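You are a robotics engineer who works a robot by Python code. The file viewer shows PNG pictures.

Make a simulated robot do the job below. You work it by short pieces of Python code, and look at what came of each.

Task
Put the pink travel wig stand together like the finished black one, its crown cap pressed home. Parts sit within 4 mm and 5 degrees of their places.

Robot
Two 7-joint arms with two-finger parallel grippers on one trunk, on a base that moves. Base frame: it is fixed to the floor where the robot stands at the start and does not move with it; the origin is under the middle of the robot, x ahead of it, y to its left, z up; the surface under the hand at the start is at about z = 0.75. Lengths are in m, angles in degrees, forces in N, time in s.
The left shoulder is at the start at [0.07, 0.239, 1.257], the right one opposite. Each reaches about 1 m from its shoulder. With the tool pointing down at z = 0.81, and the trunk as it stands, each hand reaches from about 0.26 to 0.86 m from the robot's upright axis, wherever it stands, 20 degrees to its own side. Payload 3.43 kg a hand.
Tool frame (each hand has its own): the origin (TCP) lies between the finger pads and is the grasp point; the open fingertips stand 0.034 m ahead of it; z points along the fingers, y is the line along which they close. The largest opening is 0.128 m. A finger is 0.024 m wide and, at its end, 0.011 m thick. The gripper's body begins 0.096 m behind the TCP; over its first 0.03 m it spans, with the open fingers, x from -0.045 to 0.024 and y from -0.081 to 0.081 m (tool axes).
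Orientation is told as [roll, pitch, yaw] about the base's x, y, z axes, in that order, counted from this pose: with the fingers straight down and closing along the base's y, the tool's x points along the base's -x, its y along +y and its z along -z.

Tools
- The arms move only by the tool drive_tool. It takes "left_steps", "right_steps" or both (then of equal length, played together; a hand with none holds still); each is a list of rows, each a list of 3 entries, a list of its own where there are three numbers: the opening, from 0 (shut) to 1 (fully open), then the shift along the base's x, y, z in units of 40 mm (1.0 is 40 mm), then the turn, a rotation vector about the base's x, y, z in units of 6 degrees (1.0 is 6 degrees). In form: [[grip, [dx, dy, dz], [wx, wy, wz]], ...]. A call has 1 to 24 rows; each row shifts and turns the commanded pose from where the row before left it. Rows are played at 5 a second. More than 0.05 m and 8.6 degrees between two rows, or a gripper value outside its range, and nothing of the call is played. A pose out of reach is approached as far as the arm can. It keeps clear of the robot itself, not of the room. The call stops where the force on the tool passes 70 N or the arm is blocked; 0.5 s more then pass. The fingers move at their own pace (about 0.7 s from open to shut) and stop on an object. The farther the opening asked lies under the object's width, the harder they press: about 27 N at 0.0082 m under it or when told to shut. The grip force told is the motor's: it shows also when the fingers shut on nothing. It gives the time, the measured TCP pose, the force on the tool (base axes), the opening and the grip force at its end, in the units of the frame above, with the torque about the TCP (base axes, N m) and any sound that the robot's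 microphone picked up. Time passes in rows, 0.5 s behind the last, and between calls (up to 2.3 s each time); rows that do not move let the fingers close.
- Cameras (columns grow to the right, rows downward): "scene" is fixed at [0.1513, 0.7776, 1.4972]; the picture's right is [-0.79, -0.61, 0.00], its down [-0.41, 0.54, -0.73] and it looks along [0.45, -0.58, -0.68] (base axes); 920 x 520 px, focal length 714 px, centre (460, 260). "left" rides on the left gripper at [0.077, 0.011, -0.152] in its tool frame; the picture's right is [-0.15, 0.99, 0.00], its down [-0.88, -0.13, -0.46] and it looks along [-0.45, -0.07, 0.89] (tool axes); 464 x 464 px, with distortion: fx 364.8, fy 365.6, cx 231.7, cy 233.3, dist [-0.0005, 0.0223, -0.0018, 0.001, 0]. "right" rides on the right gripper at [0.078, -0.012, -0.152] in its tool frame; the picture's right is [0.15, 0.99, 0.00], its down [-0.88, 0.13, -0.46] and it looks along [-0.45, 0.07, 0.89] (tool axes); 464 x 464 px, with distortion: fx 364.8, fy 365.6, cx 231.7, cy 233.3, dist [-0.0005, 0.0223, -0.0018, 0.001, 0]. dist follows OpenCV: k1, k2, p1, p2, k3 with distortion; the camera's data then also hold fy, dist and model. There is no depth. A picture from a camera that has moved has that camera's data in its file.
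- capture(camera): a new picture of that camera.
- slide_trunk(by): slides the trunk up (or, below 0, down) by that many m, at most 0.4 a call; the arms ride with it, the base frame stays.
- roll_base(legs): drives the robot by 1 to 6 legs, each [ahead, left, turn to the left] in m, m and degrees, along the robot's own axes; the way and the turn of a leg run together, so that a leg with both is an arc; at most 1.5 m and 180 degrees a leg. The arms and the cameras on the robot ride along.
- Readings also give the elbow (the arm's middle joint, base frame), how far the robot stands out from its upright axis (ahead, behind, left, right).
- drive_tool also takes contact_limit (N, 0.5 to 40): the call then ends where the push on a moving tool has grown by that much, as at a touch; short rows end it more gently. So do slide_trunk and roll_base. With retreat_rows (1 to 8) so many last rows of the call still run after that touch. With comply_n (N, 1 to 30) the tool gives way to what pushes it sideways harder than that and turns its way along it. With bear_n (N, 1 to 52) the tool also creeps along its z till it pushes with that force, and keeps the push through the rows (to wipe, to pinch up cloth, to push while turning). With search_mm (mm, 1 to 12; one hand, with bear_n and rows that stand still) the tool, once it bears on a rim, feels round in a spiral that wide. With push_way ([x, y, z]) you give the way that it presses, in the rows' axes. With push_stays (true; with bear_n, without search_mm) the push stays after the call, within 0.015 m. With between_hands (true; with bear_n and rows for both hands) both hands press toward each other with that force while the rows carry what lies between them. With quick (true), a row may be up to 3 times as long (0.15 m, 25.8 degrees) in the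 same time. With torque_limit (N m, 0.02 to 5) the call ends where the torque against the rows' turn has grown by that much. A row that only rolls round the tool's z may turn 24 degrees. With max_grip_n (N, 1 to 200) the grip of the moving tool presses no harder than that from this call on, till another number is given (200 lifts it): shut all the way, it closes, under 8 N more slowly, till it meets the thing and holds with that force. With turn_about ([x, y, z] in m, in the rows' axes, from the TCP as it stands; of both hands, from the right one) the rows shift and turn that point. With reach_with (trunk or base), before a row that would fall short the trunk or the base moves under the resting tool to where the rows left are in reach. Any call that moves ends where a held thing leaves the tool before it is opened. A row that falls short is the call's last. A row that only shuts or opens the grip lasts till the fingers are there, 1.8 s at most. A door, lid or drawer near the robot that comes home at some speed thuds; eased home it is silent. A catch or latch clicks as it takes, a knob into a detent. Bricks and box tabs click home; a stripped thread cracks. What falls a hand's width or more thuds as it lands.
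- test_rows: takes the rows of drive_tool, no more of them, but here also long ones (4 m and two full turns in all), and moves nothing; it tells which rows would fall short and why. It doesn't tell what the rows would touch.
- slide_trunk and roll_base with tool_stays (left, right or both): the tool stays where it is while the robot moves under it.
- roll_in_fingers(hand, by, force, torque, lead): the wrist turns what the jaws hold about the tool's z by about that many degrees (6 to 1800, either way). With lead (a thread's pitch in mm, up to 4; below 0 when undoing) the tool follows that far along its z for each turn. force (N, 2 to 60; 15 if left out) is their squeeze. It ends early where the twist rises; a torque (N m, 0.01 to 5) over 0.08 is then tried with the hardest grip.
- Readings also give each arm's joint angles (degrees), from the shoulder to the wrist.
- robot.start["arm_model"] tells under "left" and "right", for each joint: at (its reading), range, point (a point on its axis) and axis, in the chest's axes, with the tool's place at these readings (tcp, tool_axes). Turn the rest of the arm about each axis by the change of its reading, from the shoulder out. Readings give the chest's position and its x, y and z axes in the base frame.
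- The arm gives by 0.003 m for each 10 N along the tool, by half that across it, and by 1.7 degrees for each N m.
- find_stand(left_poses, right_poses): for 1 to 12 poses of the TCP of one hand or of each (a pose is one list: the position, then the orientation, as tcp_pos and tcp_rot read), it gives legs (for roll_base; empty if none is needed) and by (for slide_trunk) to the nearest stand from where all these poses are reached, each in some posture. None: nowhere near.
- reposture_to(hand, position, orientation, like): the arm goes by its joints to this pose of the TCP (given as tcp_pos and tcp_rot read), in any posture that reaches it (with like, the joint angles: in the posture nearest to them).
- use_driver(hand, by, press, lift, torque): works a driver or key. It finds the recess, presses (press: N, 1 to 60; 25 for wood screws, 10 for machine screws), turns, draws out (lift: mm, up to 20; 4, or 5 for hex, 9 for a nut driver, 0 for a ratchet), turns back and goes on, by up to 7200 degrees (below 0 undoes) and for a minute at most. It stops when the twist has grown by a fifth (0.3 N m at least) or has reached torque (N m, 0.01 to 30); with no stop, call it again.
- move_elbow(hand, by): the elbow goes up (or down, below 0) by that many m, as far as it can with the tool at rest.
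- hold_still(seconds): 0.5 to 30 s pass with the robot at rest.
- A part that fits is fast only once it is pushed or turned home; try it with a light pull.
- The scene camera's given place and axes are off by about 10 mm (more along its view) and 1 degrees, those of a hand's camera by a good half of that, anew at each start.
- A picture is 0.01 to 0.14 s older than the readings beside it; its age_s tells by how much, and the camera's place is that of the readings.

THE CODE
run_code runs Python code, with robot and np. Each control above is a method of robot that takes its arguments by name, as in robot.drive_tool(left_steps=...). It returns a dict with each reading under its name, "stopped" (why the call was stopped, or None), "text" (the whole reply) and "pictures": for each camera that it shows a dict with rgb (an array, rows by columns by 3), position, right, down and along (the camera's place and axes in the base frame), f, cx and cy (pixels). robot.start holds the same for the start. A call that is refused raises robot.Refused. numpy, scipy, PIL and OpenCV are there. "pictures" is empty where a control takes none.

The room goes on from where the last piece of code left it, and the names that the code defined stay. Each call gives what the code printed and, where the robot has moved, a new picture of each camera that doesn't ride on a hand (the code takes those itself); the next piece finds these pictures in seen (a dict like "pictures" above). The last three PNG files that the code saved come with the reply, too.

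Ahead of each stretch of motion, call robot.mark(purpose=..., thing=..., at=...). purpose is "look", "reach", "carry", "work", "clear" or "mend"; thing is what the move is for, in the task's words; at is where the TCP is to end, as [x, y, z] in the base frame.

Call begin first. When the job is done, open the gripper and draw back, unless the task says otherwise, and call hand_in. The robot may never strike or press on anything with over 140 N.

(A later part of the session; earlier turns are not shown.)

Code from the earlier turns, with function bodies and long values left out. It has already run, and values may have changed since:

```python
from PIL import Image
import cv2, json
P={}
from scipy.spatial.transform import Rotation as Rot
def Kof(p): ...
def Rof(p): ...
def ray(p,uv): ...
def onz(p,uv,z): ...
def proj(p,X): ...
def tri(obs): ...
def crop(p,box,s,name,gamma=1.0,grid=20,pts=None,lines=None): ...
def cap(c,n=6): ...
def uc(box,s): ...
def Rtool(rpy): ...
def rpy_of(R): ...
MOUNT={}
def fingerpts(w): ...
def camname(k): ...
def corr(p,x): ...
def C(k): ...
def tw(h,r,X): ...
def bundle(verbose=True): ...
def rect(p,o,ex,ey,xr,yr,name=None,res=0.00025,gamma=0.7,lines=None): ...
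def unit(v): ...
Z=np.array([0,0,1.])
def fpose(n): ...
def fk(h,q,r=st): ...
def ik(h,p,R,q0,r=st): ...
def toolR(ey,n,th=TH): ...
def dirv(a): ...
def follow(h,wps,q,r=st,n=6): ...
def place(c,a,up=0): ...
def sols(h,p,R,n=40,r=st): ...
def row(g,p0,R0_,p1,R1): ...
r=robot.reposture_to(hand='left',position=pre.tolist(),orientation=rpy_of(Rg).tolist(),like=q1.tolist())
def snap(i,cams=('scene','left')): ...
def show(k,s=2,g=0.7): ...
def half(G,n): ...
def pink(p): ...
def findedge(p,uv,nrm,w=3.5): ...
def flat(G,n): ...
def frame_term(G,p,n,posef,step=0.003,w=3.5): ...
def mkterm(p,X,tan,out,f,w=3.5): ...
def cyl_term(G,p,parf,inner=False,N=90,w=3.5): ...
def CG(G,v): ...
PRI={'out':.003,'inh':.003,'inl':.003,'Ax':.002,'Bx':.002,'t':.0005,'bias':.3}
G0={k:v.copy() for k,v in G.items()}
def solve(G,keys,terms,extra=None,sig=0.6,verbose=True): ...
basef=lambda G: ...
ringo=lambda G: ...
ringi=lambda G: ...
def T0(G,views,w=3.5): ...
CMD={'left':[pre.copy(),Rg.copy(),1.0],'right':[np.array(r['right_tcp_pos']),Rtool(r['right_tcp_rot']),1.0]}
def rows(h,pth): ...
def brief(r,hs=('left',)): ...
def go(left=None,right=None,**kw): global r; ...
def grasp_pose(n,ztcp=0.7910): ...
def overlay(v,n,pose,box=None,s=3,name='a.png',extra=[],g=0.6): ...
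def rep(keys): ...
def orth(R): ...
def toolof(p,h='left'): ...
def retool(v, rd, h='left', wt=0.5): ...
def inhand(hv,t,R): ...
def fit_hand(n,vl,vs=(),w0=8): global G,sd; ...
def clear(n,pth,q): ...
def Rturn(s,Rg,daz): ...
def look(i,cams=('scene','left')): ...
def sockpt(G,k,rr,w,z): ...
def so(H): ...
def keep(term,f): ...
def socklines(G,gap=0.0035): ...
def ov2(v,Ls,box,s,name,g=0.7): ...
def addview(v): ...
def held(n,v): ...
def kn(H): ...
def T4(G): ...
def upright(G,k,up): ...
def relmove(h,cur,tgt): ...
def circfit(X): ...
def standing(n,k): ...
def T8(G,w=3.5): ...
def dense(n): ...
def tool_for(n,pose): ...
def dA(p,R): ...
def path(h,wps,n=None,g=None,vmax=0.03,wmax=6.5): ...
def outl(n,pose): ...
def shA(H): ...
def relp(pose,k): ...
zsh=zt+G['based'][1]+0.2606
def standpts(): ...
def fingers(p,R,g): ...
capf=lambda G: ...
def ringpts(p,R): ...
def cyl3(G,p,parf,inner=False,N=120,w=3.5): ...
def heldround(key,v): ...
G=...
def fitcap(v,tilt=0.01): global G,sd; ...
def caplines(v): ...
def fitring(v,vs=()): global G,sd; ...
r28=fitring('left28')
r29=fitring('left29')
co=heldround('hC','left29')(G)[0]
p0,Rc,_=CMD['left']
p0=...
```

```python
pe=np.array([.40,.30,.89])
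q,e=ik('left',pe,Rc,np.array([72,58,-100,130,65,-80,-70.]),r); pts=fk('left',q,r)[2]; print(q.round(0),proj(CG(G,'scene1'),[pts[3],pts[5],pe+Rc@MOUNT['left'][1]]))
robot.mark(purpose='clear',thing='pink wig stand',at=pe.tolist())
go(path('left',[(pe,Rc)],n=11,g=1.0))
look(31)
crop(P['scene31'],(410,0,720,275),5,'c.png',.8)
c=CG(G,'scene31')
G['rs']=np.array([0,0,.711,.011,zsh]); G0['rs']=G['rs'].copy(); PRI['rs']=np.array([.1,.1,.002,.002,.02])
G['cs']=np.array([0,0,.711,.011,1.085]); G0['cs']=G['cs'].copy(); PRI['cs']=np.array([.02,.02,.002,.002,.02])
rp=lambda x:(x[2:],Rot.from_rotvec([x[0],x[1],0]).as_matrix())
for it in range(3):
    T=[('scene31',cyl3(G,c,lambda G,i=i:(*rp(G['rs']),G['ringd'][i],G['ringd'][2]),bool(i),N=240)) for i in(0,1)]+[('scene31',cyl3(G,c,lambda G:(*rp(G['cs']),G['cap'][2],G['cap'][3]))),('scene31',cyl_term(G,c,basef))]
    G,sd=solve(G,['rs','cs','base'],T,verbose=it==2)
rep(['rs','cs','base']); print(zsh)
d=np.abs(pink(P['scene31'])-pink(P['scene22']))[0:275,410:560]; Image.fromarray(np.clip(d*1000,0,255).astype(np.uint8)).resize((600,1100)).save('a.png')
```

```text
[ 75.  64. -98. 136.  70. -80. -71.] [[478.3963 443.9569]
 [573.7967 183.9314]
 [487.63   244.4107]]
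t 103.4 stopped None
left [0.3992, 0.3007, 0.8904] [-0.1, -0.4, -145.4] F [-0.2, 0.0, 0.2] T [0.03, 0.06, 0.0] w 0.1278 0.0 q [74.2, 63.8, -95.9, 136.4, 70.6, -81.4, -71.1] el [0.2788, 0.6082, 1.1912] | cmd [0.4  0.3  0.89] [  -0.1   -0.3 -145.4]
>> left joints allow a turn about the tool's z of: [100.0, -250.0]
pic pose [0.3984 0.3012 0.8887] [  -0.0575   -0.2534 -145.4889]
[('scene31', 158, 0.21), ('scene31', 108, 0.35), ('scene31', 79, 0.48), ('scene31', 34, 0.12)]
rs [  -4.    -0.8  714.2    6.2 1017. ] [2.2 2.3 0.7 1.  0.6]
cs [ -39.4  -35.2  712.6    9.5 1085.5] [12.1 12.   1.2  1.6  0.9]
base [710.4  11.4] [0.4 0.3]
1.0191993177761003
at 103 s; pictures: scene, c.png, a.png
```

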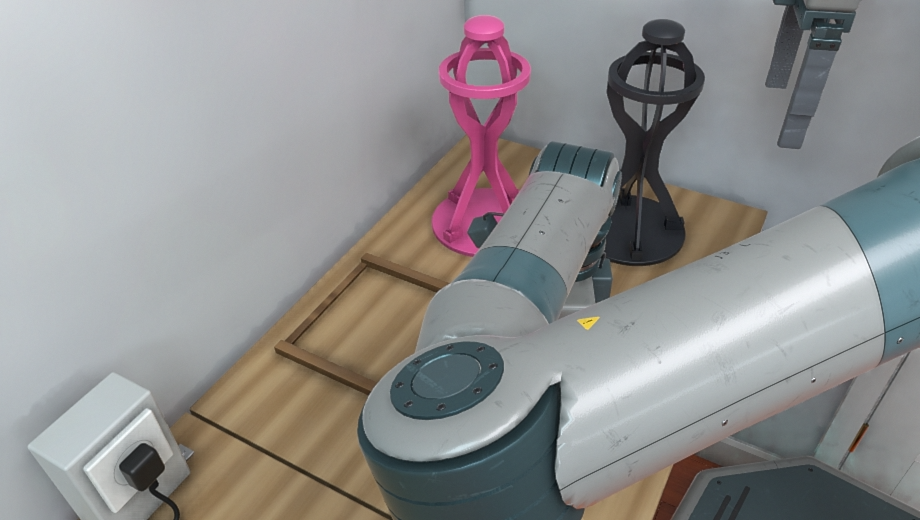

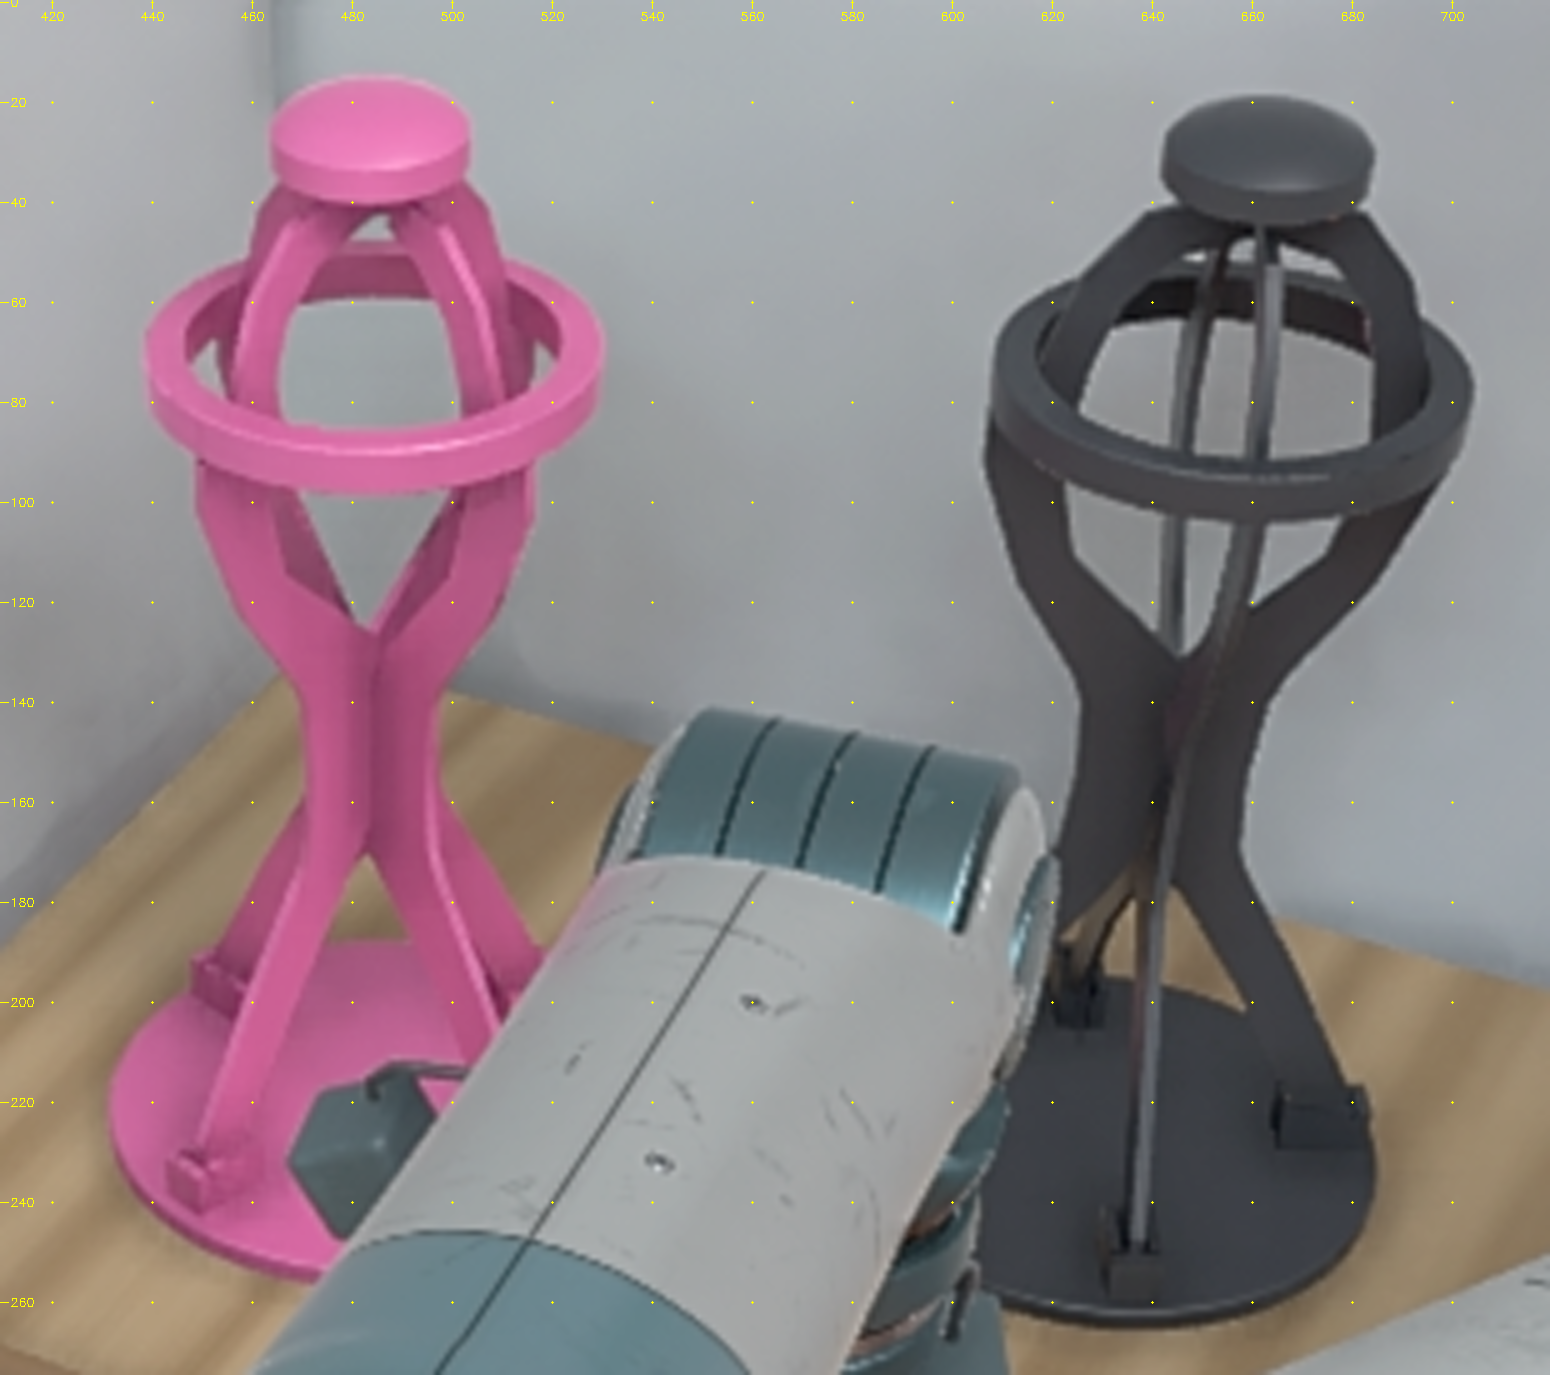

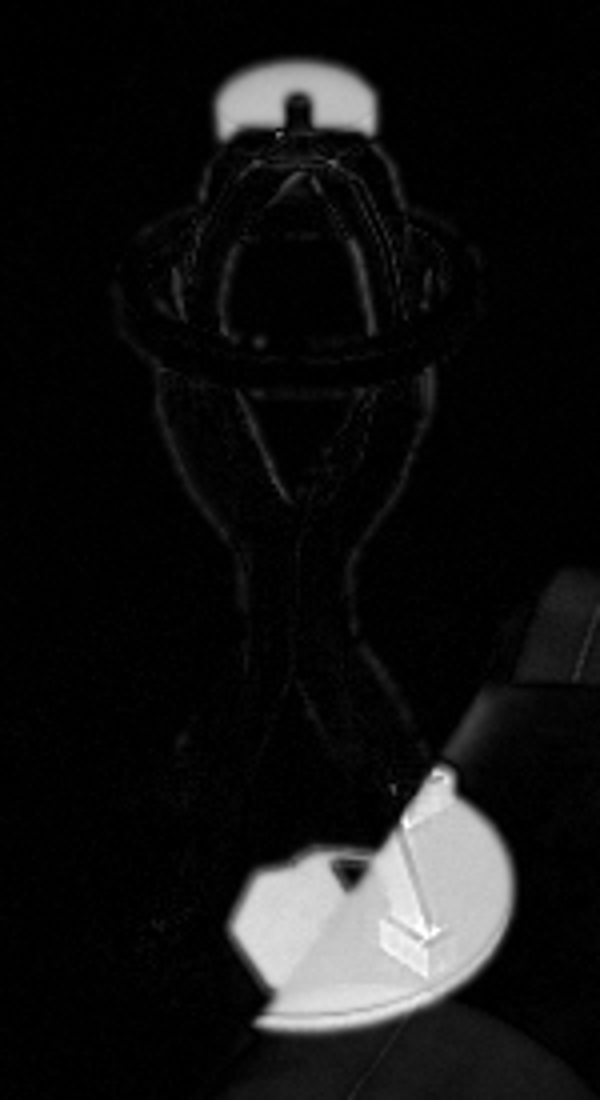

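Request:
hand_in()

```text
Handed in.
```

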